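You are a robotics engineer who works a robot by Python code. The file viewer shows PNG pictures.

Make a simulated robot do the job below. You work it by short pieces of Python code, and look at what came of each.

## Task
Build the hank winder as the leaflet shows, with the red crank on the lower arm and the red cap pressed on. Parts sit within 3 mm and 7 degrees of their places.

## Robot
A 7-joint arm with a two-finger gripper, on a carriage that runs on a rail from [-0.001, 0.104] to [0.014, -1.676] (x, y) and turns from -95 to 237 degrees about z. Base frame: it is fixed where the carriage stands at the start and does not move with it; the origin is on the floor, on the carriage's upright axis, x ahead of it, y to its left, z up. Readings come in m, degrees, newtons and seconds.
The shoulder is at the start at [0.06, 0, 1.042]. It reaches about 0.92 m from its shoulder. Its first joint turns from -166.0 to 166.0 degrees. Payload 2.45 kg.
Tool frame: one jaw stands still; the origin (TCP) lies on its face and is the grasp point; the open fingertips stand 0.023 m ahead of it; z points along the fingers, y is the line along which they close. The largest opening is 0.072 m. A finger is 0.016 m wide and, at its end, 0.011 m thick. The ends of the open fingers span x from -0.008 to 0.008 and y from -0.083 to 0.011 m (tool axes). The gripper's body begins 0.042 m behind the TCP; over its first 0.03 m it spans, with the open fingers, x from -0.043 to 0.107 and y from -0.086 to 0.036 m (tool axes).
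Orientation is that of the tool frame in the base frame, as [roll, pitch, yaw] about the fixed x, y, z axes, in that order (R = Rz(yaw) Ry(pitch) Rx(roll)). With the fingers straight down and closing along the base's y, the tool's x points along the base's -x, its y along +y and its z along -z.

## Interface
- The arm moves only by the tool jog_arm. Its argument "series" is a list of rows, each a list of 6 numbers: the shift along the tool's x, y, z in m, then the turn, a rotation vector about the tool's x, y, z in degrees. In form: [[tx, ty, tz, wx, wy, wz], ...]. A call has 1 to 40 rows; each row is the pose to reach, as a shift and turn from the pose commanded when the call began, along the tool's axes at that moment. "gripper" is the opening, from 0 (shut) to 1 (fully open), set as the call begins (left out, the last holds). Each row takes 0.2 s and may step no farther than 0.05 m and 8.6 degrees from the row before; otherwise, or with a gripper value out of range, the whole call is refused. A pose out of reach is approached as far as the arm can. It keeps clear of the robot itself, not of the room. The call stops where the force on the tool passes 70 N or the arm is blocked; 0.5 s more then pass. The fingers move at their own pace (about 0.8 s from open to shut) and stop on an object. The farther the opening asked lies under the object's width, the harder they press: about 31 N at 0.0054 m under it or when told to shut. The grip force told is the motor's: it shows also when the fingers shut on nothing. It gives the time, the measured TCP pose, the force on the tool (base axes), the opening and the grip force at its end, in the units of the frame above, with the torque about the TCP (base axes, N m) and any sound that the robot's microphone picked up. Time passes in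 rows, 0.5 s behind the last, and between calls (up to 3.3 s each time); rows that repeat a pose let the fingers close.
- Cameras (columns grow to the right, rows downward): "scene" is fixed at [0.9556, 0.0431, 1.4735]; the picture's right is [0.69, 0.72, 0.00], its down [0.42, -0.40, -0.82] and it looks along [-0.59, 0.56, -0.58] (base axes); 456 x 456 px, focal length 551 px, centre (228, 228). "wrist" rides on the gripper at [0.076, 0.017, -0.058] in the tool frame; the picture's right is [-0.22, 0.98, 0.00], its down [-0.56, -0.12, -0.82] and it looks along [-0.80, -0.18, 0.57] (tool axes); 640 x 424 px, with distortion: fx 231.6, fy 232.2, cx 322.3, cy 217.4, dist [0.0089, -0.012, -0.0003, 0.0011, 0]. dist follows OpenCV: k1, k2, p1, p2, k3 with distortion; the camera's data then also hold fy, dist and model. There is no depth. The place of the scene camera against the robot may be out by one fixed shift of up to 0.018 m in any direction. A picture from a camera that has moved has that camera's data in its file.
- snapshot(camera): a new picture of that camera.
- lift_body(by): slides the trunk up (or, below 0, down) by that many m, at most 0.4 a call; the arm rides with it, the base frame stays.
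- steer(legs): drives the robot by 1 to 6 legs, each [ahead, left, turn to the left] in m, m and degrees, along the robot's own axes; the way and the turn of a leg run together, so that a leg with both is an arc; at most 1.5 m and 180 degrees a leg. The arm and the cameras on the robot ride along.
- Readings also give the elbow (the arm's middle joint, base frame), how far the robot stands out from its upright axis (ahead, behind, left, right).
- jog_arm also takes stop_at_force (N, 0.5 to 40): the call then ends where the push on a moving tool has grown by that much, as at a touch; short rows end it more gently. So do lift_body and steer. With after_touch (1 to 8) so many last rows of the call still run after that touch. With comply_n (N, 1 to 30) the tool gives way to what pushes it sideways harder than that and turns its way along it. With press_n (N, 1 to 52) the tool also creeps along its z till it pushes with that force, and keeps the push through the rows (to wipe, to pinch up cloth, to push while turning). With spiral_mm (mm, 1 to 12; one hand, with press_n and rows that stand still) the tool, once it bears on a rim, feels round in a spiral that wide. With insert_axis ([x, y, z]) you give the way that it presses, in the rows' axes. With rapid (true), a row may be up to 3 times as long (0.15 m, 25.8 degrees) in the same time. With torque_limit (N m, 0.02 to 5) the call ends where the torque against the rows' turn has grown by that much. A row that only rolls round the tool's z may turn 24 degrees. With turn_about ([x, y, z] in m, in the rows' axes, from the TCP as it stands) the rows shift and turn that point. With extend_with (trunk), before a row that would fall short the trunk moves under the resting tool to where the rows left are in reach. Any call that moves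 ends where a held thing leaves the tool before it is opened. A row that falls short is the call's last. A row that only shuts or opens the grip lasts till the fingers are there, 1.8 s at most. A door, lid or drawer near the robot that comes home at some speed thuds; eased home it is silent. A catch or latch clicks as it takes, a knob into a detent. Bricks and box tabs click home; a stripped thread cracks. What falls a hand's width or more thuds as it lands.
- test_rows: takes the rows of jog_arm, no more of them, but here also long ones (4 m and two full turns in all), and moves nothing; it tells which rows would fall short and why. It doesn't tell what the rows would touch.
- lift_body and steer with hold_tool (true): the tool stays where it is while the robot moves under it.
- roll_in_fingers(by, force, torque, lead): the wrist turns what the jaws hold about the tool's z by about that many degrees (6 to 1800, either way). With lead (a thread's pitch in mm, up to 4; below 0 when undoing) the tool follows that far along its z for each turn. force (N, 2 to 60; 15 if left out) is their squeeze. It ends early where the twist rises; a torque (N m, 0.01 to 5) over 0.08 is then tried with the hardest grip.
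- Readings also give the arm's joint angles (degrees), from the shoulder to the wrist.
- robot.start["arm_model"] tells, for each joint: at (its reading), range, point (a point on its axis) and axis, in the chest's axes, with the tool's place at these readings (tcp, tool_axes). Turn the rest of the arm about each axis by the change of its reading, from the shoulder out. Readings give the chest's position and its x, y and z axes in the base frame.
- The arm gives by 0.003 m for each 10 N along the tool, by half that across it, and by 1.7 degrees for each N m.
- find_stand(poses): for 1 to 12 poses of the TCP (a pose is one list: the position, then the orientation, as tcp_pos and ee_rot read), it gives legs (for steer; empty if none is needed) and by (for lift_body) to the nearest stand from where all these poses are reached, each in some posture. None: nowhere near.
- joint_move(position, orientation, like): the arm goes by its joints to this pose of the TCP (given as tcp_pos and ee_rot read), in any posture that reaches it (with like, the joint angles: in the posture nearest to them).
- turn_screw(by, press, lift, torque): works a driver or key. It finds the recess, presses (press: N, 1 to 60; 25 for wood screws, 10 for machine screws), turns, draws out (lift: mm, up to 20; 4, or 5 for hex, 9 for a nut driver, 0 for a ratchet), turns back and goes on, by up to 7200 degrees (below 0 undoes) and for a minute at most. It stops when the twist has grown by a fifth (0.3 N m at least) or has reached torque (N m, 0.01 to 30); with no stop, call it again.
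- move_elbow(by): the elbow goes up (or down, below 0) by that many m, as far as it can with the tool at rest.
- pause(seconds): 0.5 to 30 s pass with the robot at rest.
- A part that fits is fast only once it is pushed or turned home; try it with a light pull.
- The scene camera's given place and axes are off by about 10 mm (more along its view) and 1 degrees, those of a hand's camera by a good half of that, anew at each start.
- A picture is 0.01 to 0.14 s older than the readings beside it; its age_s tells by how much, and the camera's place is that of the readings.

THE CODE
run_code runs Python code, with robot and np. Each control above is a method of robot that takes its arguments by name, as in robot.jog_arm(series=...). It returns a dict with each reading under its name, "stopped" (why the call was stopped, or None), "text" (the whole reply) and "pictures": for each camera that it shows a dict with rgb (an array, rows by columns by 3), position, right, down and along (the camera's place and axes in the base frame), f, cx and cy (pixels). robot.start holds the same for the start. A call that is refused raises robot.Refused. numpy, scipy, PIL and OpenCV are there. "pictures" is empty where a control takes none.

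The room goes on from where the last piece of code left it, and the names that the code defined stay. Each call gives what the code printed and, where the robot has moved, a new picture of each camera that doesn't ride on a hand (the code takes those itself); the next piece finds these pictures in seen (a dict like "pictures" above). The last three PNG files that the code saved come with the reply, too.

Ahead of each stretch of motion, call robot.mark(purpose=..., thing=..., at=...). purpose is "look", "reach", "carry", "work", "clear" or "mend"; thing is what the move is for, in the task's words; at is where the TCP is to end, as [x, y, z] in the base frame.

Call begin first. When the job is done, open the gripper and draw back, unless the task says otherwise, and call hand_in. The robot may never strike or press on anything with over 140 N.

Request:
begin()

```text
The code runs in /workdir/runs/start0.
t: 0.0
tcp_pos: [0.453, 0.2524, 1.1045]
ee_rot: [180.0, -0.1, -180.0]
force: [0.7, -0.3, 0.4]
ft_torque: [0.01, 0.0, -0.01]
opening: 0.0722
grip_force: 0.0
joint angles: [-34.2, 18.6, -1.8, 101.1, -18.9, 70.8, 12.6]
elbow: [0.1964, 0.0903, 1.415]
trunk travel left (down, up): [-0.525, 0.065]
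robot x, y, heading: [0.0018, -0.0011, -0.2]
stands out: [0.506, 0.228, 0.315, 1.887]
chest position: [-0.0001, -0.0003, 1.042]
chest axes: [[1.0, 0.0, 0.0], [0.0, 1.0, 0.0], [0.0, 0.0, 1.0]]
at 0 s; pictures: scene
```

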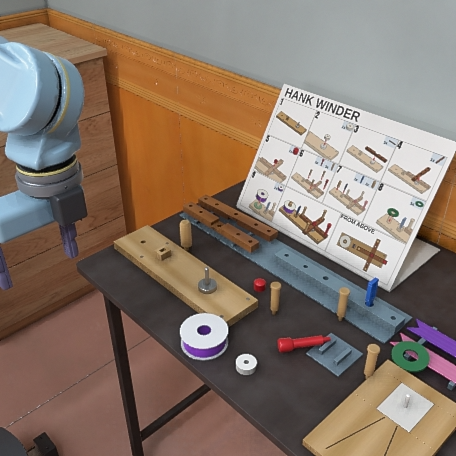

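```python
import json, os
from PIL import Image
print({k:v for k,v in robot.start.items() if k not in ('pictures',)})
for k,p in robot.start['pictures'].items():
    print(k,{a:b for a,b in p.items() if a!='rgb'})
im=Image.fromarray(robot.start['pictures']['scene']['rgb'])
im.resize((1368,1368),Image.LANCZOS).save('scene_big.png')
im.crop((235,75,456,295)).resize((1326,1320),Image.BICUBIC).save('leaf.png')
w=robot.snapshot(camera='wrist')
print({k:v for k,v in w.items() if k!='pictures'})
p=w['pictures']['wrist']
print({a:b for a,b in p.items() if a!='rgb'})
Image.fromarray(p['rgb']).resize((1280,848),Image.LANCZOS).save('wrist.png')
print(os.listdir('.'))
```

```text
{'stopped': None, 'text': 't: 0.0\ntcp_pos: [0.453, 0.2524, 1.1045]\nee_rot: [180.0, -0.1, -180.0]\nforce: [0.7, -0.3, 0.4]\nft_torque: [0.01, 0.0, -0.01]\nopening: 0.0722\ngrip_force: 0.0\njoint angles: [-34.2, 18.6, -1.8, 101.1, -18.9, 70.8, 12.6]\nelbow: [0.1964, 0.0903, 1.415]\ntrunk travel left (down, up): [-0.525, 0.065]\nrobot x, y, heading: [0.0018, -0.0011, -0.2]\nstands out: [0.506, 0.228, 0.315, 1.887]\nchest position: [-0.0001, -0.0003, 1.042]\nchest axes: [[1.0, 0.0, 0.0], [0.0, 1.0, 0.0], [0.0, 0.0, 1.0]]', 't': 0.0, 'tcp_pos': [0.453, 0.2524, 1.1045], 'ee_rot': [180.0, -0.1, -180.0], 'force': [0.7, -0.3, 0.4], 'ft_torque': [0.01, 0.0, -0.01], 'opening': 0.0722, 'grip_force': 0.0, 'joint angles': [-34.2, 18.6, -1.8, 101.1, -18.9, 70.8, 12.6], 'elbow': [0.1964, 0.0903, 1.415], 'trunk travel left (down, up)': [-0.525, 0.065], 'robot x, y, heading': [0.0018, -0.0011, -0.2], 'stands out': [0.506, 0.228, 0.315, 1.887], 'chest position': [-0.0001, -0.0003, 1.042], 'chest axes': [[1.0, 0.0, 0.0], [0.0, 1.0, 0.0], [0.0, 0.0, 1.0]], 'arm_model': {'at': [-34.23, 18.65, -1.79, 101.12, -18.92, 70.83, 12.64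], 'range': [[-164.0, 164.0], [-84.0, 118.0], [-147.0, 147.0], [2.0, 147.0], [-164.0, 164.0], [-164.0, 164.0], [-172.0, 172.0]], 'point': [[0.06, 0.0, -0.1684], [0.06, 0.0, 0.0], [0.0922, 0.0219, 0.1154], [0.1979, 0.0924, 0.3723], [0.29, 0.1509, 0.3541], [0.4518, 0.2529, 0.2447], [0.4518, 0.2529, 0.1747]], 'axis': [[0.0, 0.0, -1.0], [-0.5626, 0.8268, 0.0], [0.2644, 0.1799, 0.9475], [-0.5379, 0.843, -0.01], [0.7345, 0.4628, -0.4964], [-0.1894, 0.845, -0.5001], [-0.0001, 0.0, -1.0]], 'slides': [False, False, False, False, False, False, False], 'tcp': [0.4518, 0.2529, 0.0631], 'tool_axes': [[-1.0, 0.0002, 0.0001], [0.0001, 1.0, 0.0], [-0.0001, 0.0, -1.0]]}}
scene {'position': array([0.9556, 0.0431, 1.4735]), 'right': array([0.6906, 0.7232, 0.    ]), 'down': array([ 0.4168, -0.398 , -0.8172]), 'along': array([-0.591 ,  0.5644, -0.5763]), 'f': 550.7, 'cx': 228.0, 'cy': 228.0, 'age_s': 0.124}
wrist {'position': array([0.3772, 0.2699, 1.1627]), 'right': array([0.2179, 0.976 , 0.    ]), 'down': array([ 0.5586, -0.1247,  0.82  ]), 'along': array([ 0.8004, -0.1785, -0.5723]), 'f': 231.6, 'cx': 322.3, 'cy': 217.4, 'fy': 232.2, 'dist': array([ 0.0089, -0.012 , -0.0003,  0.0011,  0.    ]), 'model': 'radial', 'age_s': 0.119}
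{'stopped': None, 'text': 'taken', 'taken': ''}
{'position': array([0.3772, 0.2699, 1.1627]), 'right': array([0.2179, 0.976 , 0.    ]), 'down': array([ 0.5586, -0.1247,  0.82  ]), 'along': array([ 0.8004, -0.1785, -0.5723]), 'f': 231.6, 'cx': 322.3, 'cy': 217.4, 'fy': 232.2, 'dist': array([ 0.0089, -0.012 , -0.0003,  0.0011,  0.    ]), 'model': 'radial', 'age_s': 0.119}
['now.json', 'wrist.png', '.link', 'leaf.png', '.new', '.mark', '.shown', 'printed.txt', 'scene_big.png', 'pics']
at 0 s; pictures: scene_big.png, leaf.png, wrist.png
```

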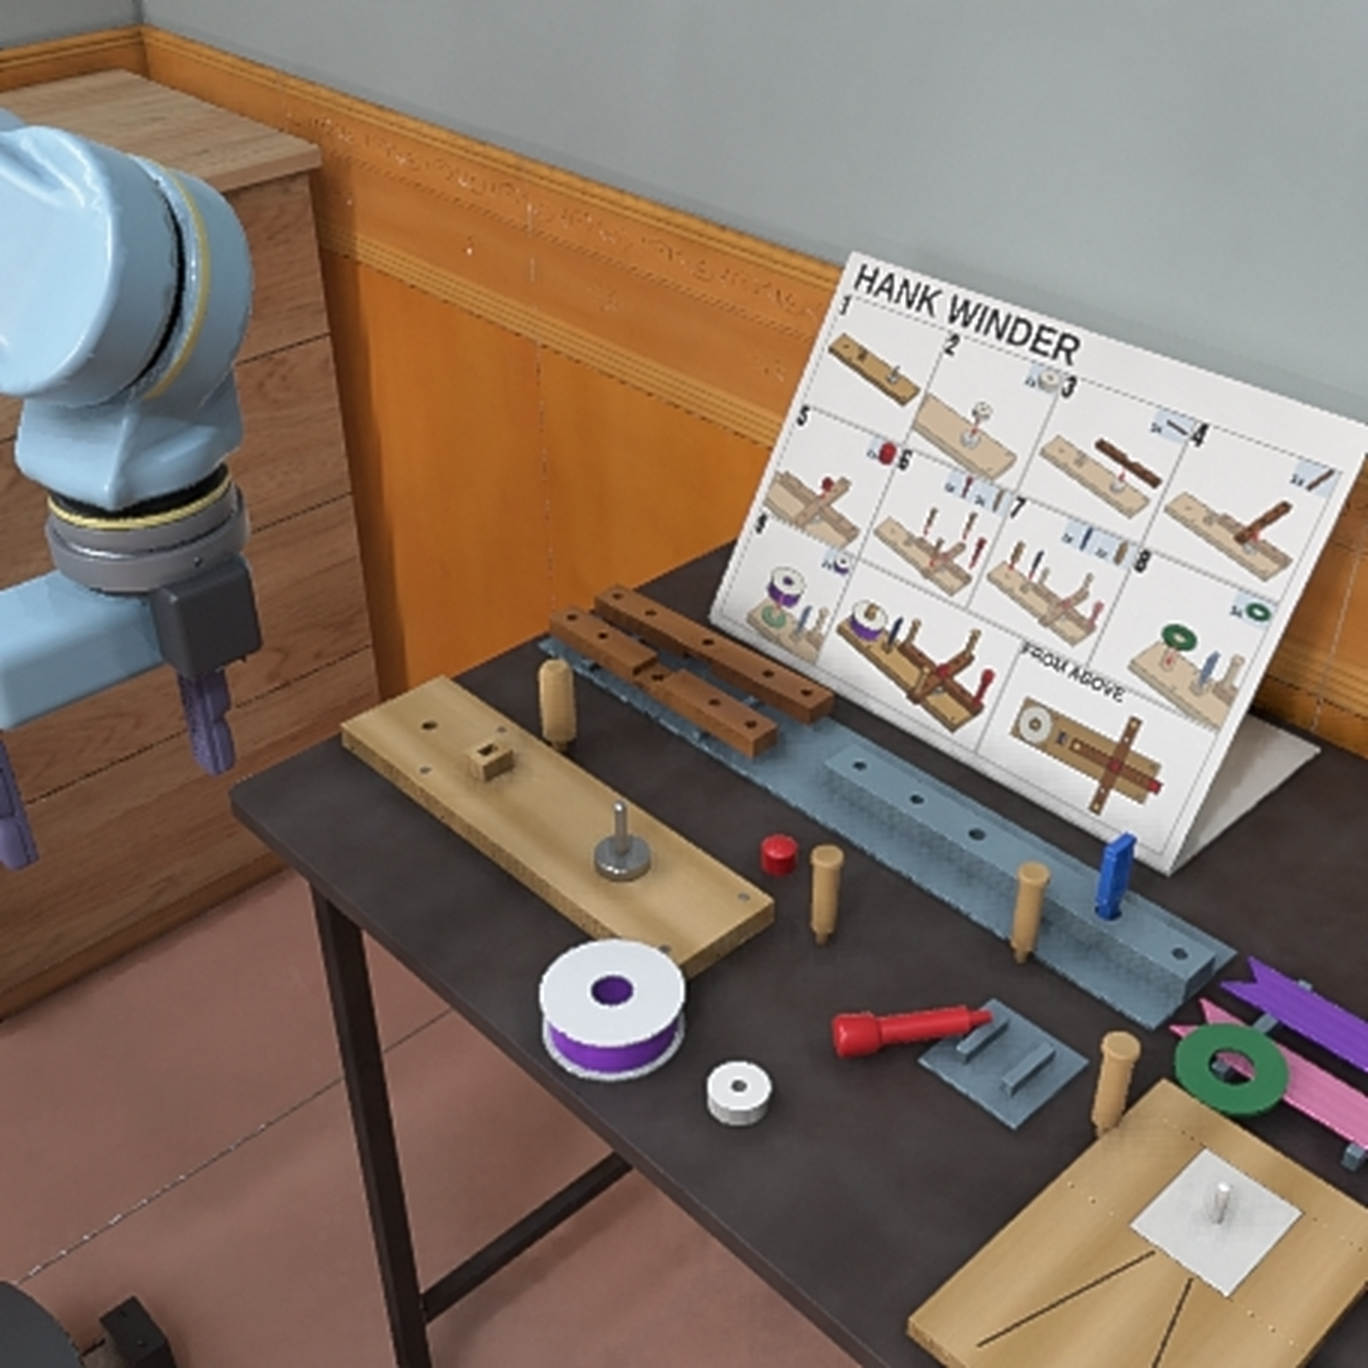

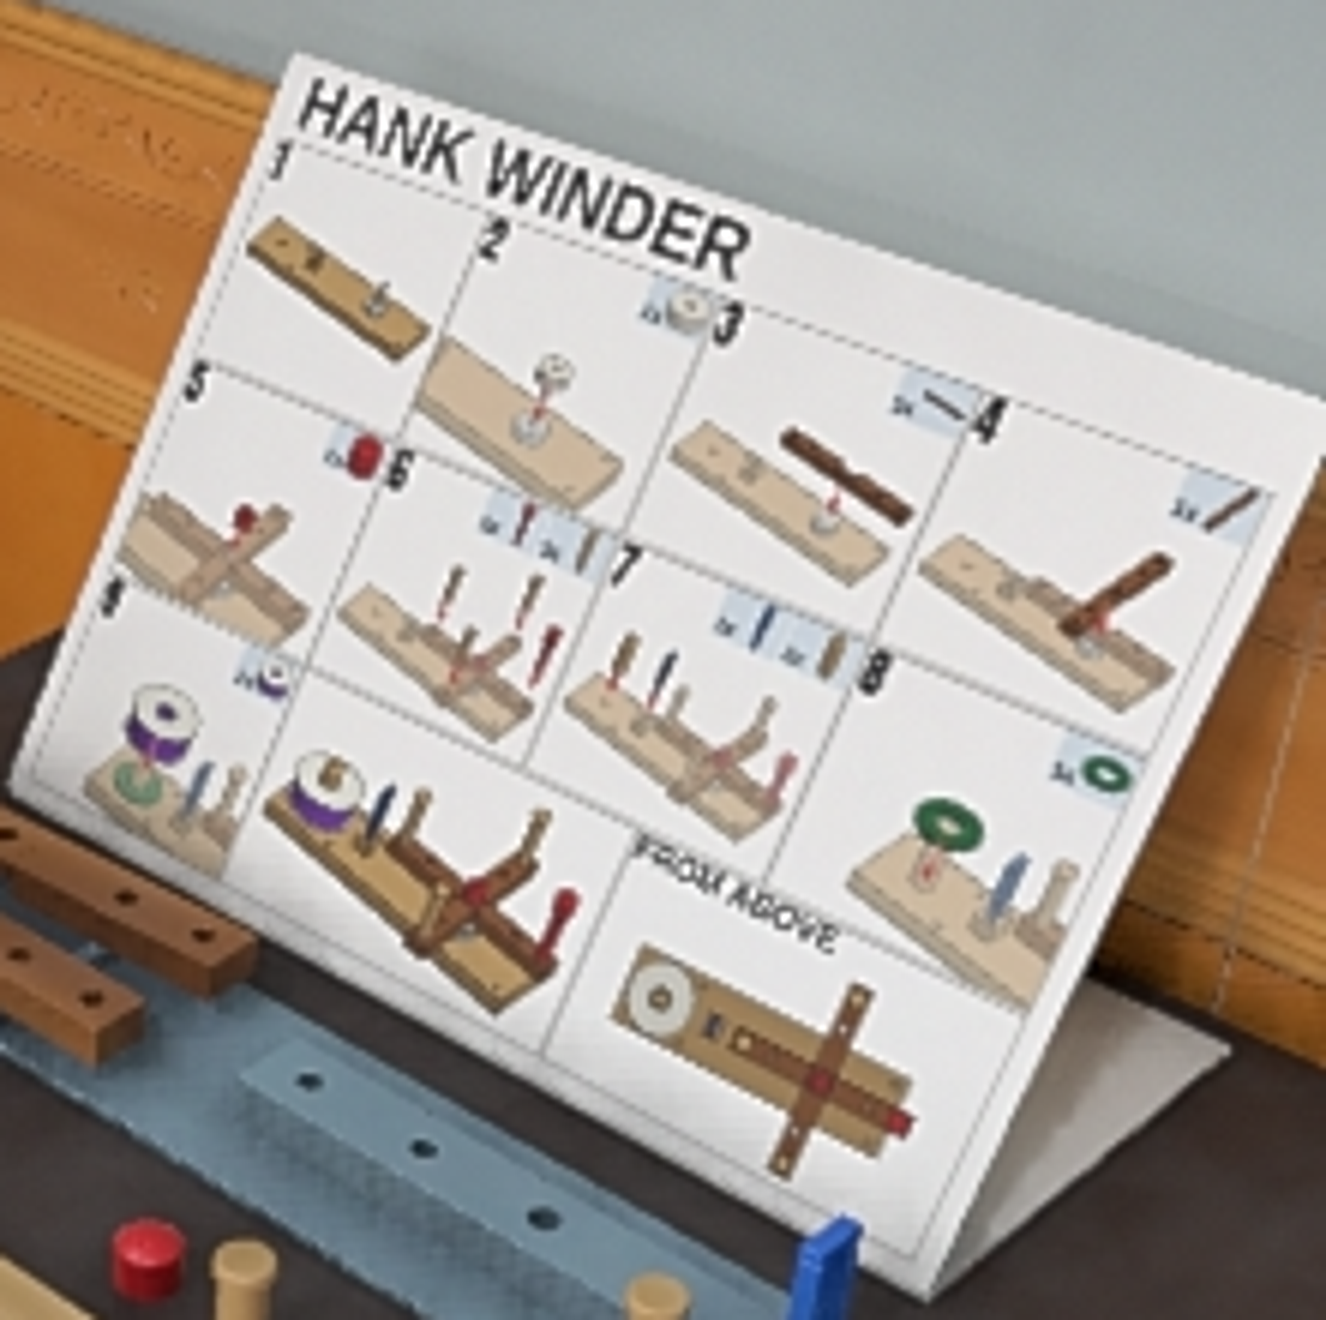

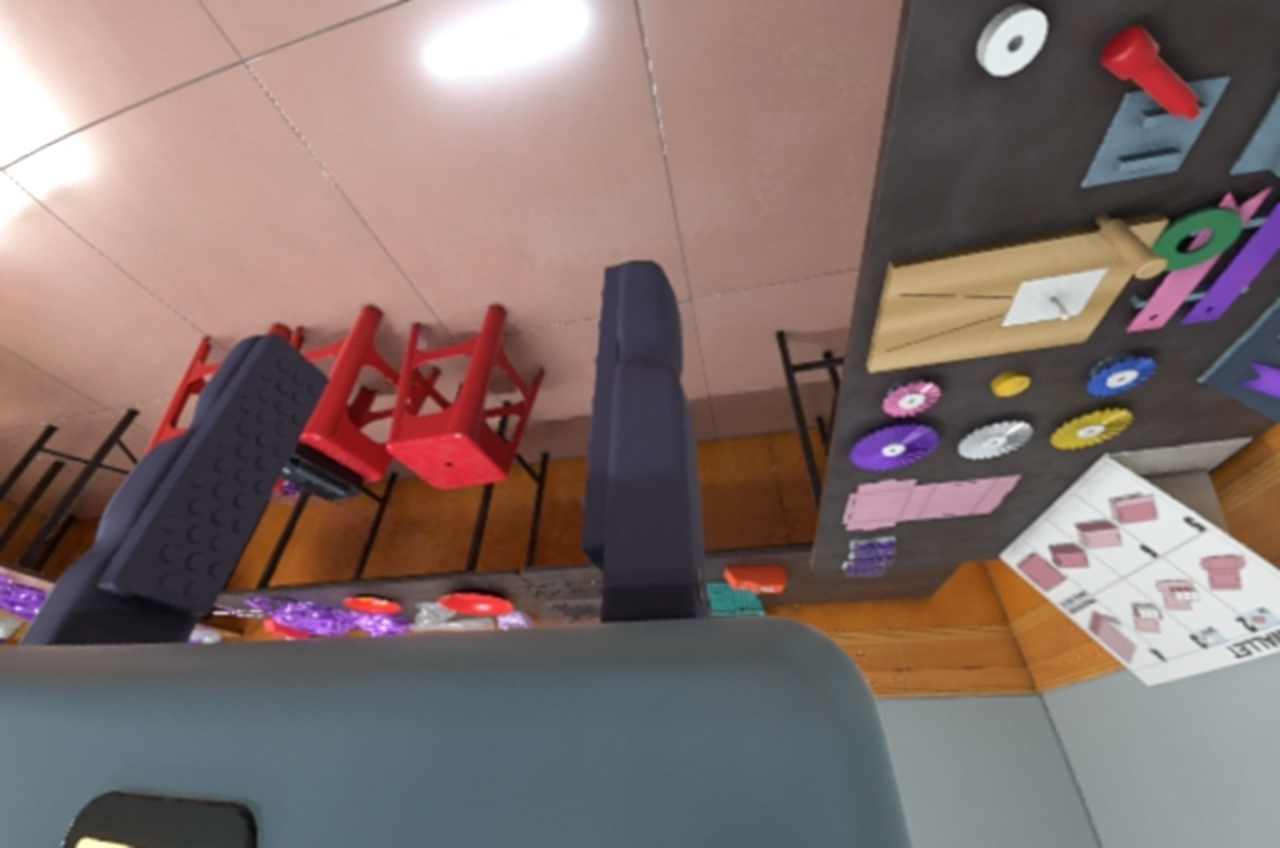

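```python
import cv2
from scipy.spatial.transform import Rotation as Rot
np.set_printoptions(precision=4,suppress=True,linewidth=150)
S0=robot.start['pictures']['scene']; W0=p
def Rcam(c): return np.array([c['right'],c['down'],c['along']]).T
def Kof(c): return np.array([[c['f'],0,c['cx']],[0,c.get('fy',c['f']),c['cy']],[0,0,1.]])
def ray(c,u,v):
    d=c.get('dist',None)
    x=cv2.undistortPoints(np.array([[[u,v]]],float),Kof(c),None if d is None else np.array(d,float)).ravel()
    r=Rcam(c)@np.array([x[0],x[1],1.]); return np.array(c['position'],float),r/np.linalg.norm(r)
def onz(c,u,v,z):
    o,r=ray(c,u,v); return o+r*(z-o[2])/r[2]
def proj(c,P):
    P=np.atleast_2d(np.array(P,float)); q=(P-c['position'])@Rcam(c)
    x=q[:,0]/q[:,2]; y=q[:,1]/q[:,2]
    d=c.get('dist',None)
    if d is not None:
        r2=x*x+y*y; k=1+d[0]*r2+d[1]*r2*r2+d[4]*r2**3
        x,y=x*k+2*d[2]*x*y+d[3]*(r2+2*x*x), y*k+d[2]*(r2+2*y*y)+2*d[3]*x*y
    return np.c_[c['f']*x+c['cx'],c.get('fy',c['f'])*y+c['cy']]
def tri(obs):
    A=np.zeros((3,3));b=np.zeros(3)
    rs=[ray(*o) for o in obs]
    for o,r in rs:
        M=np.eye(3)-np.outer(r,r);A+=M;b+=M@o
    P=np.linalg.solve(A,b)
    return P,[round(float(np.linalg.norm(np.cross(P-o,r))),4) for o,r in rs]
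print('spacer',tri([(S0,739/3,1086/3),(W0,1015/2,43/2)]))
print('plate corner',tri([(S0,1015/3,1128/3),(W0,1083/2,187/2)]))
print('board corner',tri([(S0,908/3,1326/3),(W0,888/2,264/2)]))
print('pin',tri([(S0,1224/3,1188/3),(W0,1068/2,316/2)]))
print('peg top',tri([(S0,1121/3,1046/3),(W0,1150/2,267/2)]))
def crop(rgb,box,s,name=None,grid=10):
    x0,y0,x1,y1=box
    im=Image.fromarray(rgb).crop(box).resize(((x1-x0)*s,(y1-y0)*s),Image.BICUBIC)
    if name: im.save(name)
    return im
crop(S0['rgb'],(100,185,290,340),7,'a.png')
crop(S0['rgb'],(240,240,456,420),6,'b.png')
crop(W0['rgb'],(440,0,640,190),6).rotate(180).save('c.png')
```

```text
spacer (array([0.532 , 0.4899, 0.77  ]), [0.0005, 0.0005])
plate corner (array([0.6522, 0.5827, 0.7675]), [0.0042, 0.0042])
board corner (array([0.6934, 0.4391, 0.7744]), [0.001, 0.001])
pin (array([0.762 , 0.599 , 0.8079]), [0.0063, 0.0063])
peg top (array([0.6868, 0.6126, 0.8376]), [0.0051, 0.0051])
at 0 s; pictures: a.png, b.png, c.png
```

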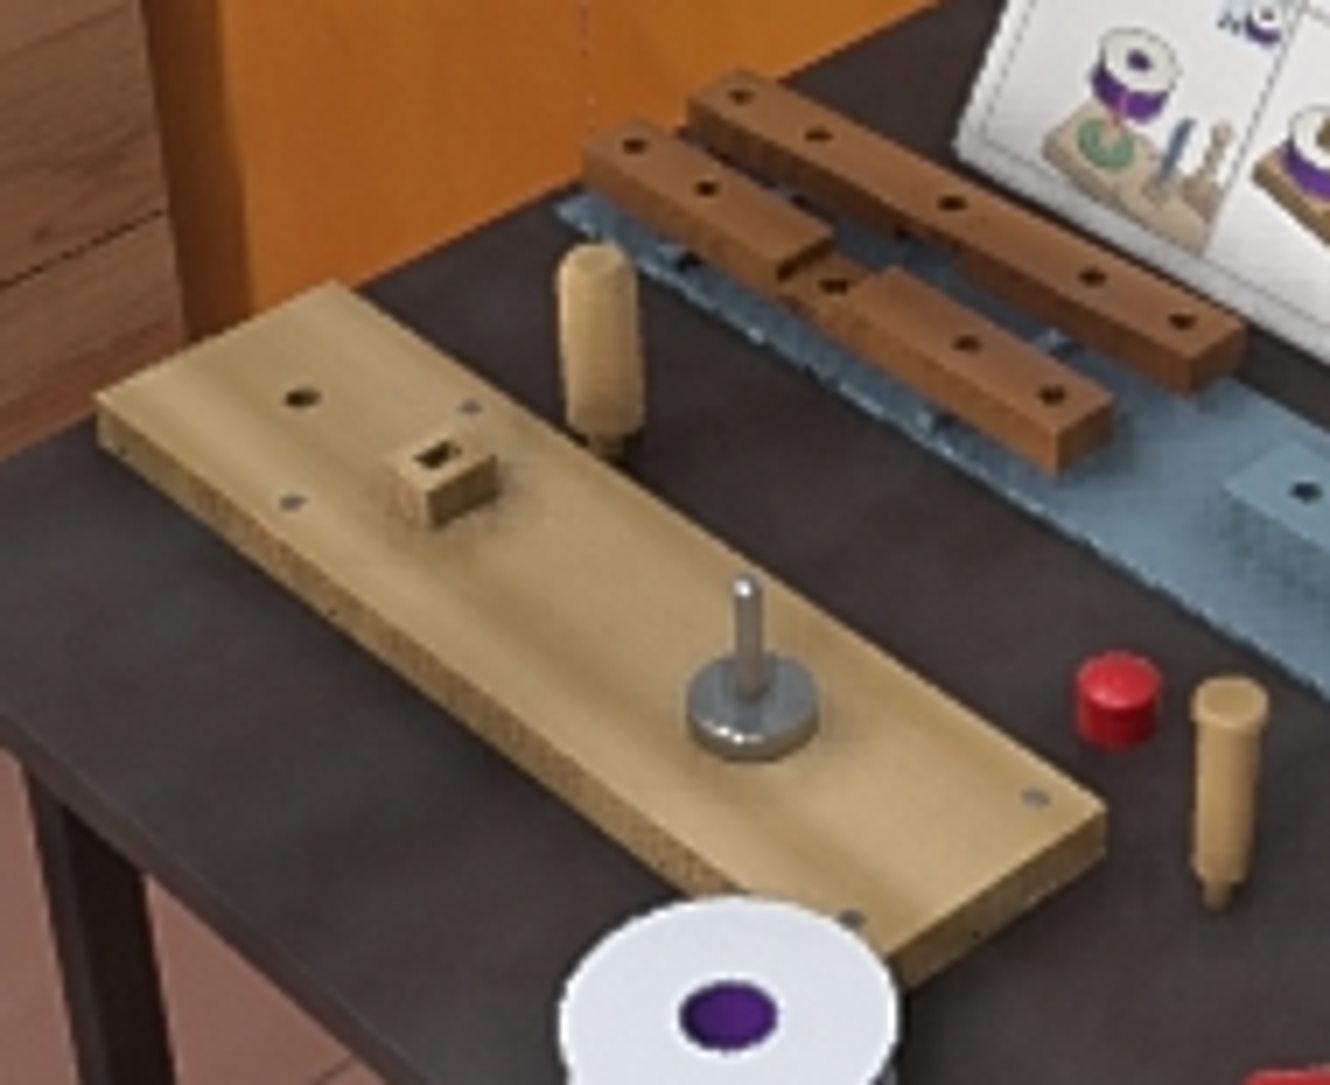

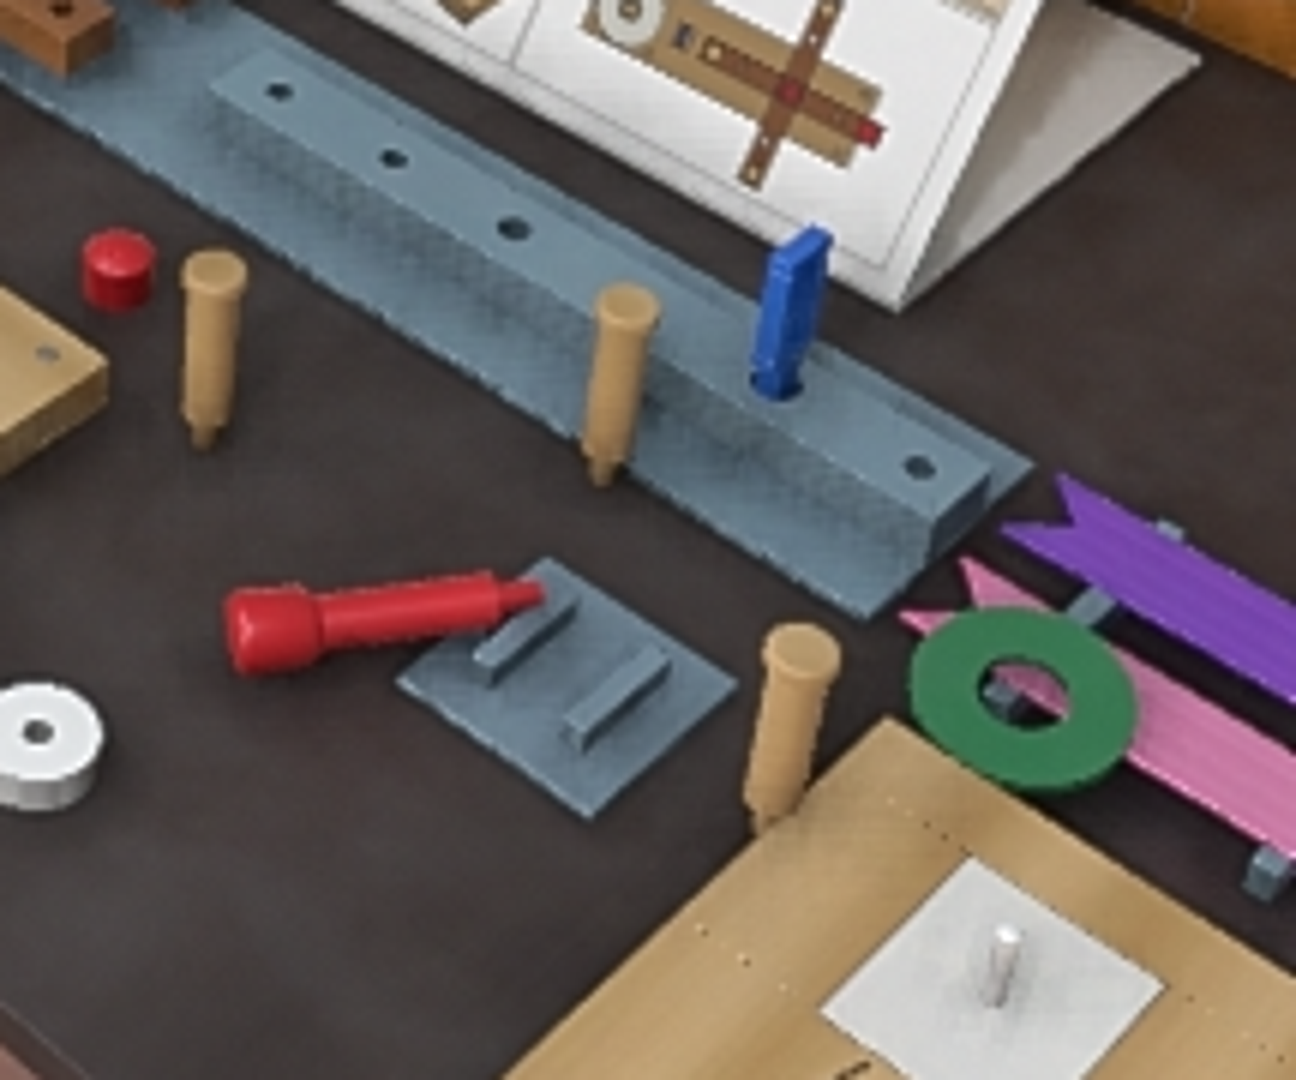

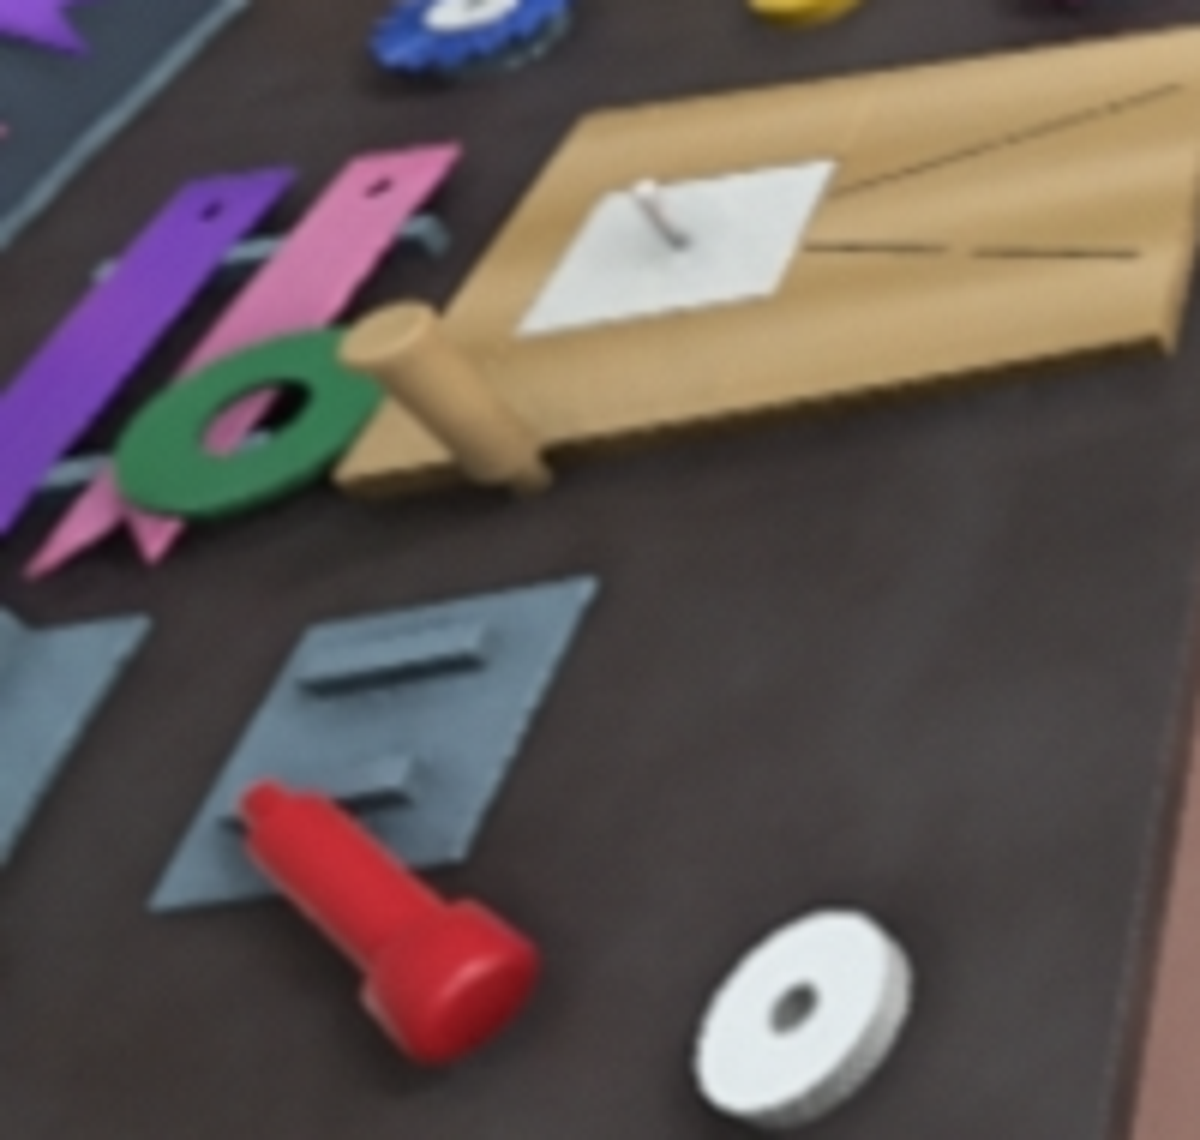

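```python
zt=0.755
def A(u,v): return (100+(u+.5)/7-.5,185+(v+.5)/7-.5)
def B(u,v): return (240+(u+.5)/6-.5,240+(v+.5)/6-.5)
for n,uv,z in [('board c1',A(97,398),zt+.016),('board c2',A(335,280),zt+.016),('board c3',A(1105,805),zt+.016),('board c3 low',A(1105,850),zt),
 ('hole',A(301,398),zt+.016),('block hole',A(437,454),zt+.03),('flange',A(752,700),zt+.024),('pin top',A(747,582),zt+.07),
 ('spindle foot',A(610,455),zt),('cap',A(1118,725),zt),('peg1 foot',A(1217,900),zt),('peg2 foot',B(600,478),zt),('peg3 foot',B(765,828),zt),
 ('lower arm h1',A(633,146),zt+.03),('lower arm h5',A(1050,394),zt+.03),('upper h1',A(740,96),zt+.03),('upper h5',A(1182,320),zt+.03),
 ('spool',A(729,1016),zt+.035),('spacer',B(38,732),zt+.015),('crank head',B(228,630),zt+.012),('crank tip',B(543,592),zt+.015),('washer',B(1024,692),zt+.018),('guide foot',B(777,385),zt+.02),
 ('leaflet bl',(710/3,612/3),zt),('leaflet br',(1170/3,875/3),zt),('table corner',(232/3,795/3),zt)]:
    print(n,onz(S0,*uv,z))
# ortho view
def ortho(c,z,x0,x1,y0,y1,s=2000):
    X,Y=np.meshgrid(np.arange(x0,x1,1/s),np.arange(y1,y0,-1/s))
    uv=proj(c,np.c_[X.ravel(),Y.ravel(),np.full(X.size,z)])
    return cv2.remap(c['rgb'],uv[:,0].reshape(X.shape).astype(np.float32),uv[:,1].reshape(X.shape).astype(np.float32),cv2.INTER_CUBIC)
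Image.fromarray(ortho(S0,0.77,0.0,0.85,0.35,0.9,1600)).save('a.png')
# leaflet rectified
src=np.float32([[852/3,252/3],[1395/3,428/3],[1170/3,875/3],[710/3,612/3]])
H=cv2.getPerspectiveTransform(np.float32([[0,0],[1400,0],[1400,1000],[0,1000]]),src)
Image.fromarray(cv2.warpPerspective(S0['rgb'],H,(1400,1000),flags=cv2.INTER_CUBIC|cv2.WARP_INVERSE_MAP)).save('b.png')
```

```text
board c1 [0.1019 0.5194 0.771 ]
board c2 [0.1013 0.6101 0.771 ]
board c3 [0.441  0.6106 0.771 ]
board c3 low [0.4416 0.6107 0.755 ]
hole [0.145  0.5645 0.771 ]
block hole [0.2111 0.5665 0.785 ]
flange [0.3513 0.5648 0.779 ]
pin top [0.3551 0.5609 0.825 ]
spindle foot [0.2157 0.6273 0.755 ]
cap [0.4091 0.6498 0.755 ]
peg1 foot [0.4754 0.6183 0.755 ]
peg2 foot [0.5699 0.6942 0.755 ]
peg3 foot [0.6825 0.6182 0.755 ]
lower arm h1 [0.1239 0.7164 0.785 ]
lower arm h5 [0.3147 0.7178 0.785 ]
upper h1 [0.1251 0.7624 0.785 ]
upper h5 [0.3159 0.7745 0.785 ]
spool [0.4439 0.4745 0.79  ]
spacer [0.531  0.4894 0.77  ]
crank head [0.5402 0.5572 0.767 ]
crank tip [0.5947 0.6314 0.77  ]
washer [0.7116 0.6954 0.773 ]
guide foot [0.5938 0.7479 0.775 ]
leaflet bl [0.1605 0.8313 0.755 ]
leaflet br [0.5918 0.8262 0.755 ]
table corner [0.0997 0.4299 0.755 ]
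at 0 s; pictures: a.png, b.png
```

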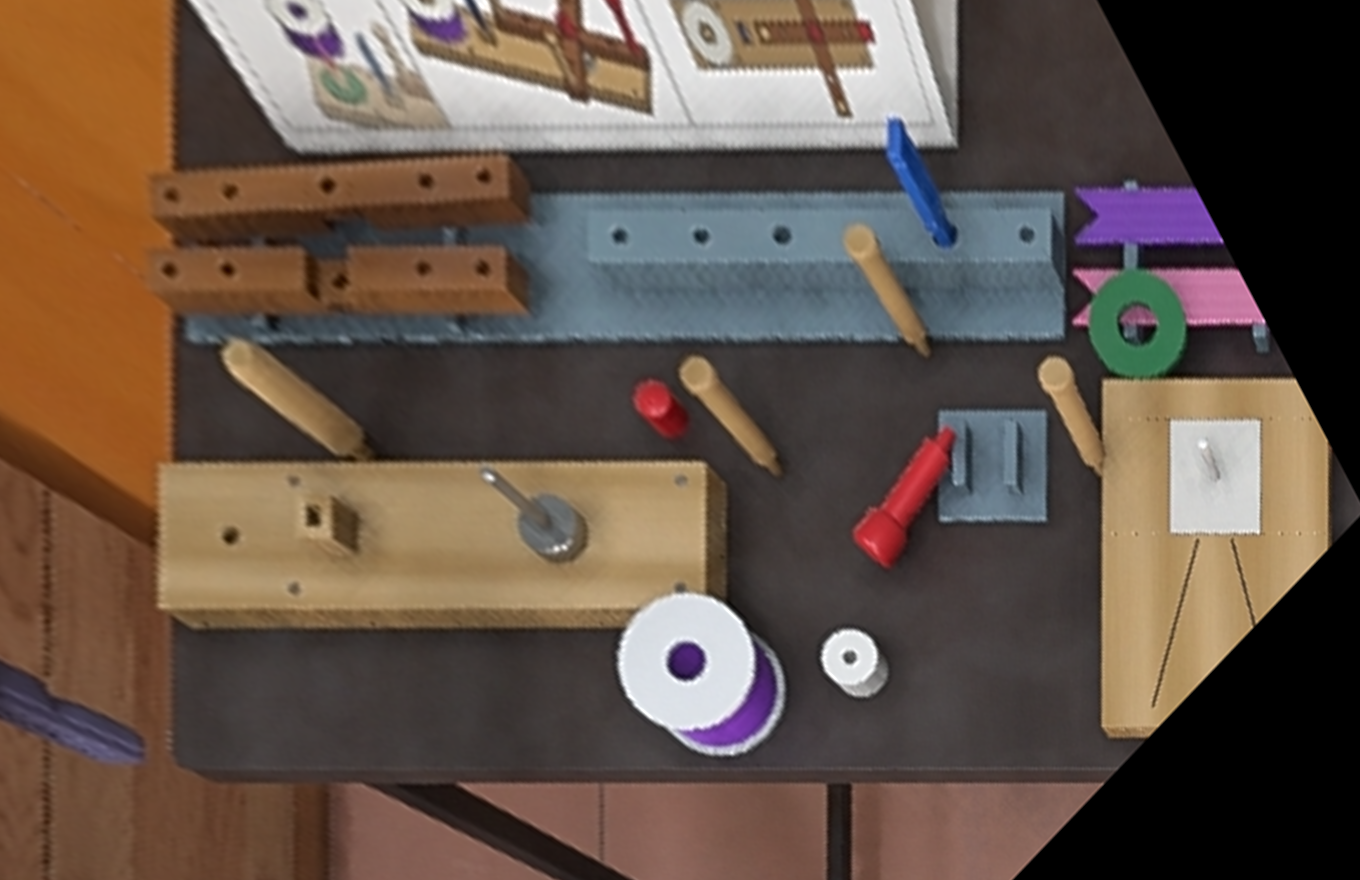

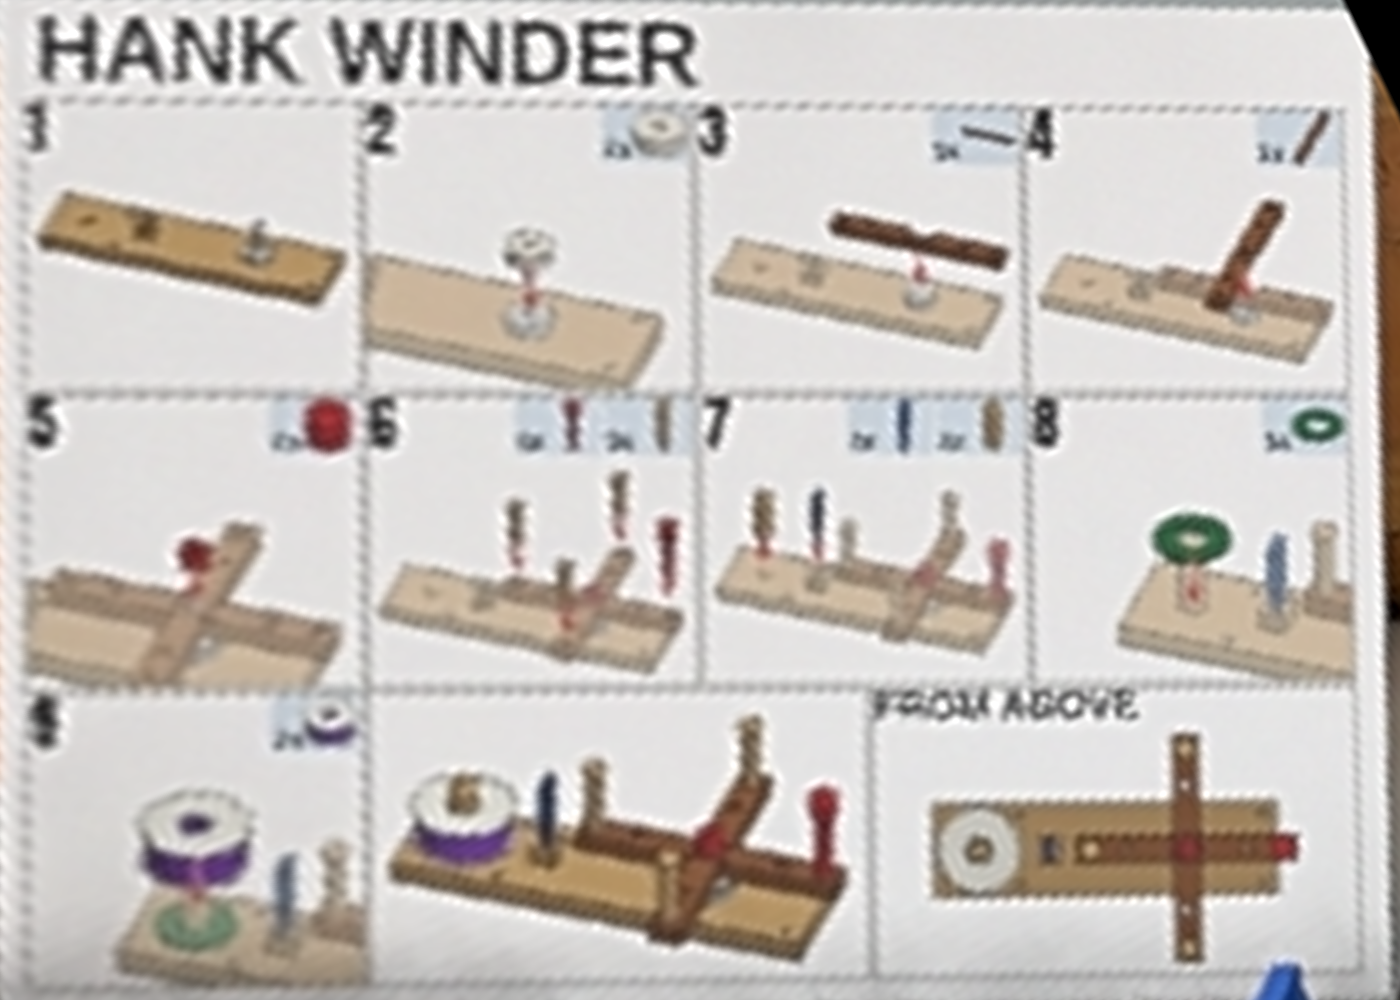

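```python
import time
AM=robot.start['arm_model']
q0=np.radians(AM['at']); PT=np.array(AM['point']); AX=np.array(AM['axis']); AX/=np.linalg.norm(AX,axis=1)[:,None]
RNG=np.radians(AM['range']); T0p=np.array(AM['tcp']); T0R=np.array(AM['tool_axes']).T
def fk(q,chest=(np.array([0,0,1.042]),np.eye(3)),full=False):
    R=chest[1].copy(); t=chest[0].copy(); pts=[];axs=[]
    for i in range(7):
        pts.append(R@PT[i]+t); axs.append(R@AX[i])
        Ri=Rot.from_rotvec(AX[i]*(q[i]-q0[i])).as_matrix()
        t=t+R@(PT[i]-Ri@PT[i]); R=R@Ri
    if full: return R@T0p+t,R@T0R,np.array(pts),np.array(axs)
    return R@T0p+t,R@T0R
def ik(P,R,q,chest,it=100):
    q=np.array(q,float)
    for k in range(it):
        p_,R_,pts,axs=fk(q,chest,True)
        e=np.r_[P-p_,0.3*Rot.from_matrix(R@R_.T).as_rotvec()]
        if np.linalg.norm(e)<1e-4: break
        J=np.vstack([np.cross(axs,p_-pts).T,0.3*axs.T])
        free=np.ones(7,bool)
        for _ in range(3):
            Jf=J*free
            dq=Jf.T@np.linalg.solve(Jf@Jf.T+1e-4*np.eye(6),e)
            bad=((q<=RNG[:,0]+1e-6)&(dq<0))|((q>=RNG[:,1]-1e-6)&(dq>0))
            if not bad.any(): break
            free&=~bad
        m=np.abs(dq).max()
        if m>0.2: dq*=0.2/m
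        q=np.clip(q+dq,RNG[:,0],RNG[:,1])
    return q,np.linalg.norm(e)
def Rt(phi,tilt=0):
    "phi: azimuth of camera side (tool +x); tilt>0: fingers lean away from the camera (camera goes under); tilt<0: camera on top"
    c,s=np.cos(np.radians(phi)),np.sin(np.radians(phi))
    R=np.array([[c,s,0],[s,-c,0],[0,0,-1.]]).T
    return R@Rot.from_euler('y',-tilt,degrees=True).as_matrix()
print(Rt(180,30))
# max wrist reach
best=max((np.linalg.norm(fk(np.r_[q0[:3],np.radians(a),q0[4:]],full=True)[2][5]-np.array([0.06,0,1.042])),a) for a in range(2,60));print(best)
def chest(h,z=1.042,y=0.104): return (np.array([0,y,z]),Rot.from_euler('z',h,degrees=True).as_matrix())
ch=chest(42,0.98)
for n,P,R in [('spacer',[.531,.489,.78],Rt(215)),('pin',[.352,.565,.81],Rt(180)),('arm',[.22,.72,.79],Rt(180)),('arm0',[.22,.72,.79],Rt(0)),('pin270',[.352,.565,.81],Rt(270)),('pin90',[.352,.565,.81],Rt(90)),
  ('peg2',[.565,.69,.825],Rt(225,25)),('peg3',[.675,.61,.825],Rt(217,30)),('guide',[.59,.74,.835],Rt(250,40)),('washer',[.70,.685,.785],Rt(40,-50)),('crank',[.555,.58,.777],Rt(54,-50))]:
    q,e=ik(np.array(P),R,q0,ch);print(n,np.degrees(q).round(0),round(e,4))
def eul(R): return list(Rot.from_matrix(R).as_euler('xyz',degrees=True))
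r=robot.find_stand(poses=[[.70,.685,.785]+eul(Rt(40,-50)),[.675,.61,.825]+eul(Rt(217,30)),[.59,.74,.835]+eul(Rt(250,40)),[.22,.77,.79]+eul(Rt(180))]);print(r)
r=robot.find_stand(poses=[[.71,.695,.795]+eul(Rt(220,0))]);print(r)
```

```text
[[-0.866  0.     0.5  ]
 [ 0.     1.    -0.   ]
 [-0.5    0.    -0.866]]
(np.float64(0.7339830668111464), 12)
spacer [  4.  55.  -5.  84.  -6.  48. -17.] 0.0
pin [-19.  45. -10. 102.   3.  39.  33.] 0.0
arm [-37.  55.  -9.  82.  -2.  51.  52.] 0.0
arm0 [ -17.   57.   25.   82.  -43.   54. -101.] 0.0
pin270 [ -8.  45.   6. 102. -18.  39. -40.] 0.0
pin90 [-31.  48. -28. 102.  23.  45. 103.] 0.0
peg2 [ -5.  64.  -1.  58. -10.  39.  -8.] 0.0
peg3 [  5.  67.  -1.  51.  -7.  37. -11.] 0.0
guide [  6.  71.  22.  47.  -9.  33. -41.] 0.0
washer [  12.   82.   33.   38.  -71.   22. -150.] 0.0001
crank [  4.  57.  -2.  97. 141.  31.  11.] 0.0
{'stopped': None, 'text': 'legs: None\nby: None', 'legs': None, 'by': None, 'pictures': {}}
{'stopped': None, 'text': 'legs: None\nby: None', 'legs': None, 'by': None, 'pictures': {}}
at 0 s; pictures: scene
```

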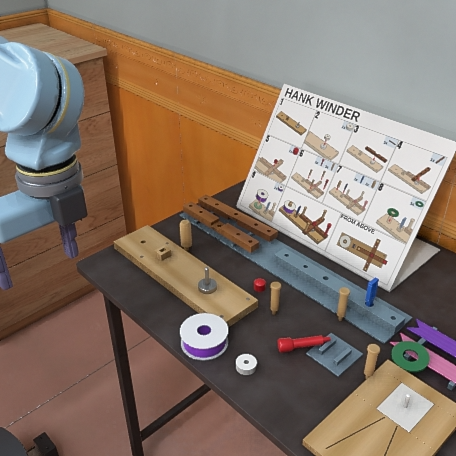

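```python
for n,P,R in [('spacer',[.531,.489,.78],Rt(215)),('pin',[.352,.565,.81],Rt(180)),('arm',[.22,.77,.79],Rt(180)),('arm0',[.22,.77,.79],Rt(0)),
  ('peg2',[.565,.69,.825],Rt(225,25)),('peg3',[.675,.61,.825],Rt(217,30)),('peg3 45',[.675,.61,.825],Rt(217,45)),('guide',[.59,.74,.835],Rt(250,40)),('guide',[.59,.74,.835],Rt(230,45)),
  ('washer',[.70,.685,.785],Rt(40,-50)),('washer60',[.70,.685,.785],Rt(40,-60)),('washer45',[.70,.685,.785],Rt(40,-45)),('washer under',[.70,.685,.785],Rt(220,50)),('crank',[.555,.58,.777],Rt(54,-50))]:
    r=robot.find_stand(poses=[list(P)+eul(R)]);print(n,r['text'].replace('\n',' | '))
```

```text
spacer legs: [[-0.0009, 0.1009, 0.0]] | by: 0.0
pin legs: [[-0.0006, 0.0687, 0.0]] | by: 0.0
arm legs: [[-0.0009, 0.1009, 0.0], [0.0, 0.0, 15.0]] | by: 0.0
arm0 legs: [[-0.0009, 0.1009, 0.0], [0.0, 0.0, 15.0]] | by: 0.0
peg2 legs: [[-0.0009, 0.1009, 0.0], [0.0, 0.0, 15.0]] | by: 0.0
peg3 legs: [[-0.0009, 0.1009, 0.0], [0.0, 0.0, 30.0]] | by: -0.1
peg3 45 legs: [[-0.0009, 0.1009, 0.0]] | by: 0.0
guide legs: None | by: None
guide legs: [[-0.0009, 0.1009, 0.0], [0.0, 0.0, 15.0]] | by: 0.0
washer legs: None | by: None
washer60 legs: [[-0.0009, 0.1009, 0.0], [0.0, 0.0, 30.0]] | by: -0.2
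washer45 legs: None | by: None
washer under legs: None | by: None
crank legs: [[-0.0007, 0.0832, 0.0]] | by: 0.0
at 0 s; pictures: scene
```

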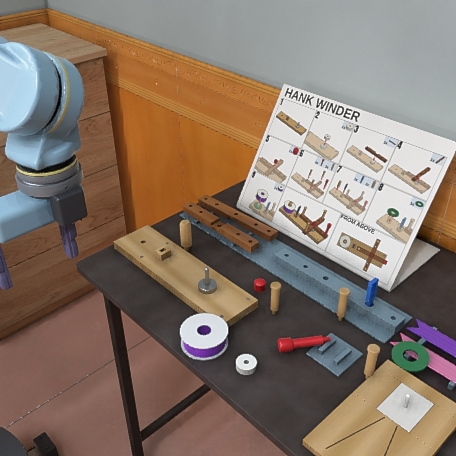

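```python
LOG=[]; SH={}
last=robot.start
def pose(r=None):
    r=r or last
    return np.array(r['tcp_pos']),Rot.from_euler('xyz',r['ee_rot'],degrees=True).as_matrix()
def brief(r):
    print({k:r.get(k) for k in ('t','stopped','tcp_pos','ee_rot','force','ft_torque','opening','grip_force','joint angles')})
    ex=[l for l in r['text'].split('\n') if l.split(':')[0] not in ('t','tcp_pos','ee_rot','force','ft_torque','opening','grip_force','joint angles','elbow','trunk travel left (down, up)','robot x, y, heading','stands out','chest position','chest axes')]
    if ex: print('  ',ex)
def shot(name,scene=True):
    w=robot.snapshot(camera='wrist')['pictures']['wrist']
    s=robot.snapshot(camera='scene')['pictures']['scene'] if scene else None
    P,R=pose()
    SH[name]=dict(w=w,s=s,P=P,R=R,r={k:v for k,v in last.items() if k!='pictures'})
    return SH[name]
def showw(name,fn='w.png',s=2):
    Image.fromarray(SH[name]['w']['rgb']).rotate(180).resize((640*s,424*s),Image.BICUBIC).save(fn)
SH['start']=dict(w=W0,s=S0,P=pose()[0],R=pose()[1],r={k:v for k,v in last.items() if k!='pictures'})
robot.mark(purpose='reach',thing='white spacer (stand at the table)',at=[0.168,0.59,1.0])
last=robot.steer(legs=[[-0.0009,0.1009,0.0],[0,0,42]]); print(last['text'])
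shot('s1')
last=robot.lift_body(by=-0.1); print(last['text'])
shot('s2'); showw('s1','a.png'); showw('s2','b.png')
```

```text
t: 3.2
tcp_pos: [0.1697, 0.5911, 1.1044]
ee_rot: [-180.0, 0.0, -138.2]
force: [-0.7, -0.7, 0.2]
ft_torque: [0.0, -0.03, 0.01]
opening: 0.0722
grip_force: 0.1
joint angles: [-34.2, 18.7, -1.8, 101.1, -18.9, 70.8, 12.7]
elbow: [0.0862, 0.3005, 1.4166]
trunk travel left (down, up): [-0.525, 0.065]
robot x, y, heading: [0.0035, 0.1024, 42.1]
stands out: [0.506, 1.403, 0.313, 1.573]
chest position: [-0.0005, 0.1001, 1.0413]
chest axes: [[0.7457, 0.6663, -0.0001], [-0.6663, 0.7457, 0.0001], [0.0001, 0.0, 1.0]]
t: 4.9
tcp_pos: [0.167, 0.5891, 1.0064]
ee_rot: [-180.0, 0.0, -138.2]
force: [1.3, 0.1, -0.2]
ft_torque: [0.03, 0.02, 0.01]
opening: 0.0722
grip_force: 0.1
joint angles: [-34.4, 18.6, -2.0, 101.1, -18.9, 70.9, 12.5]
elbow: [0.0833, 0.3004, 1.3148]
trunk travel left (down, up): [-0.425, 0.165]
robot x, y, heading: [0.0036, 0.1024, 42.1]
stands out: [0.506, 1.403, 0.313, 1.573]
chest position: [-0.0008, 0.1, 0.9414]
chest axes: [[0.7455, 0.6665, 0.0], [-0.6665, 0.7455, 0.0], [0.0, 0.0, 1.0]]
at 5 s; pictures: scene, a.png, b.png
```

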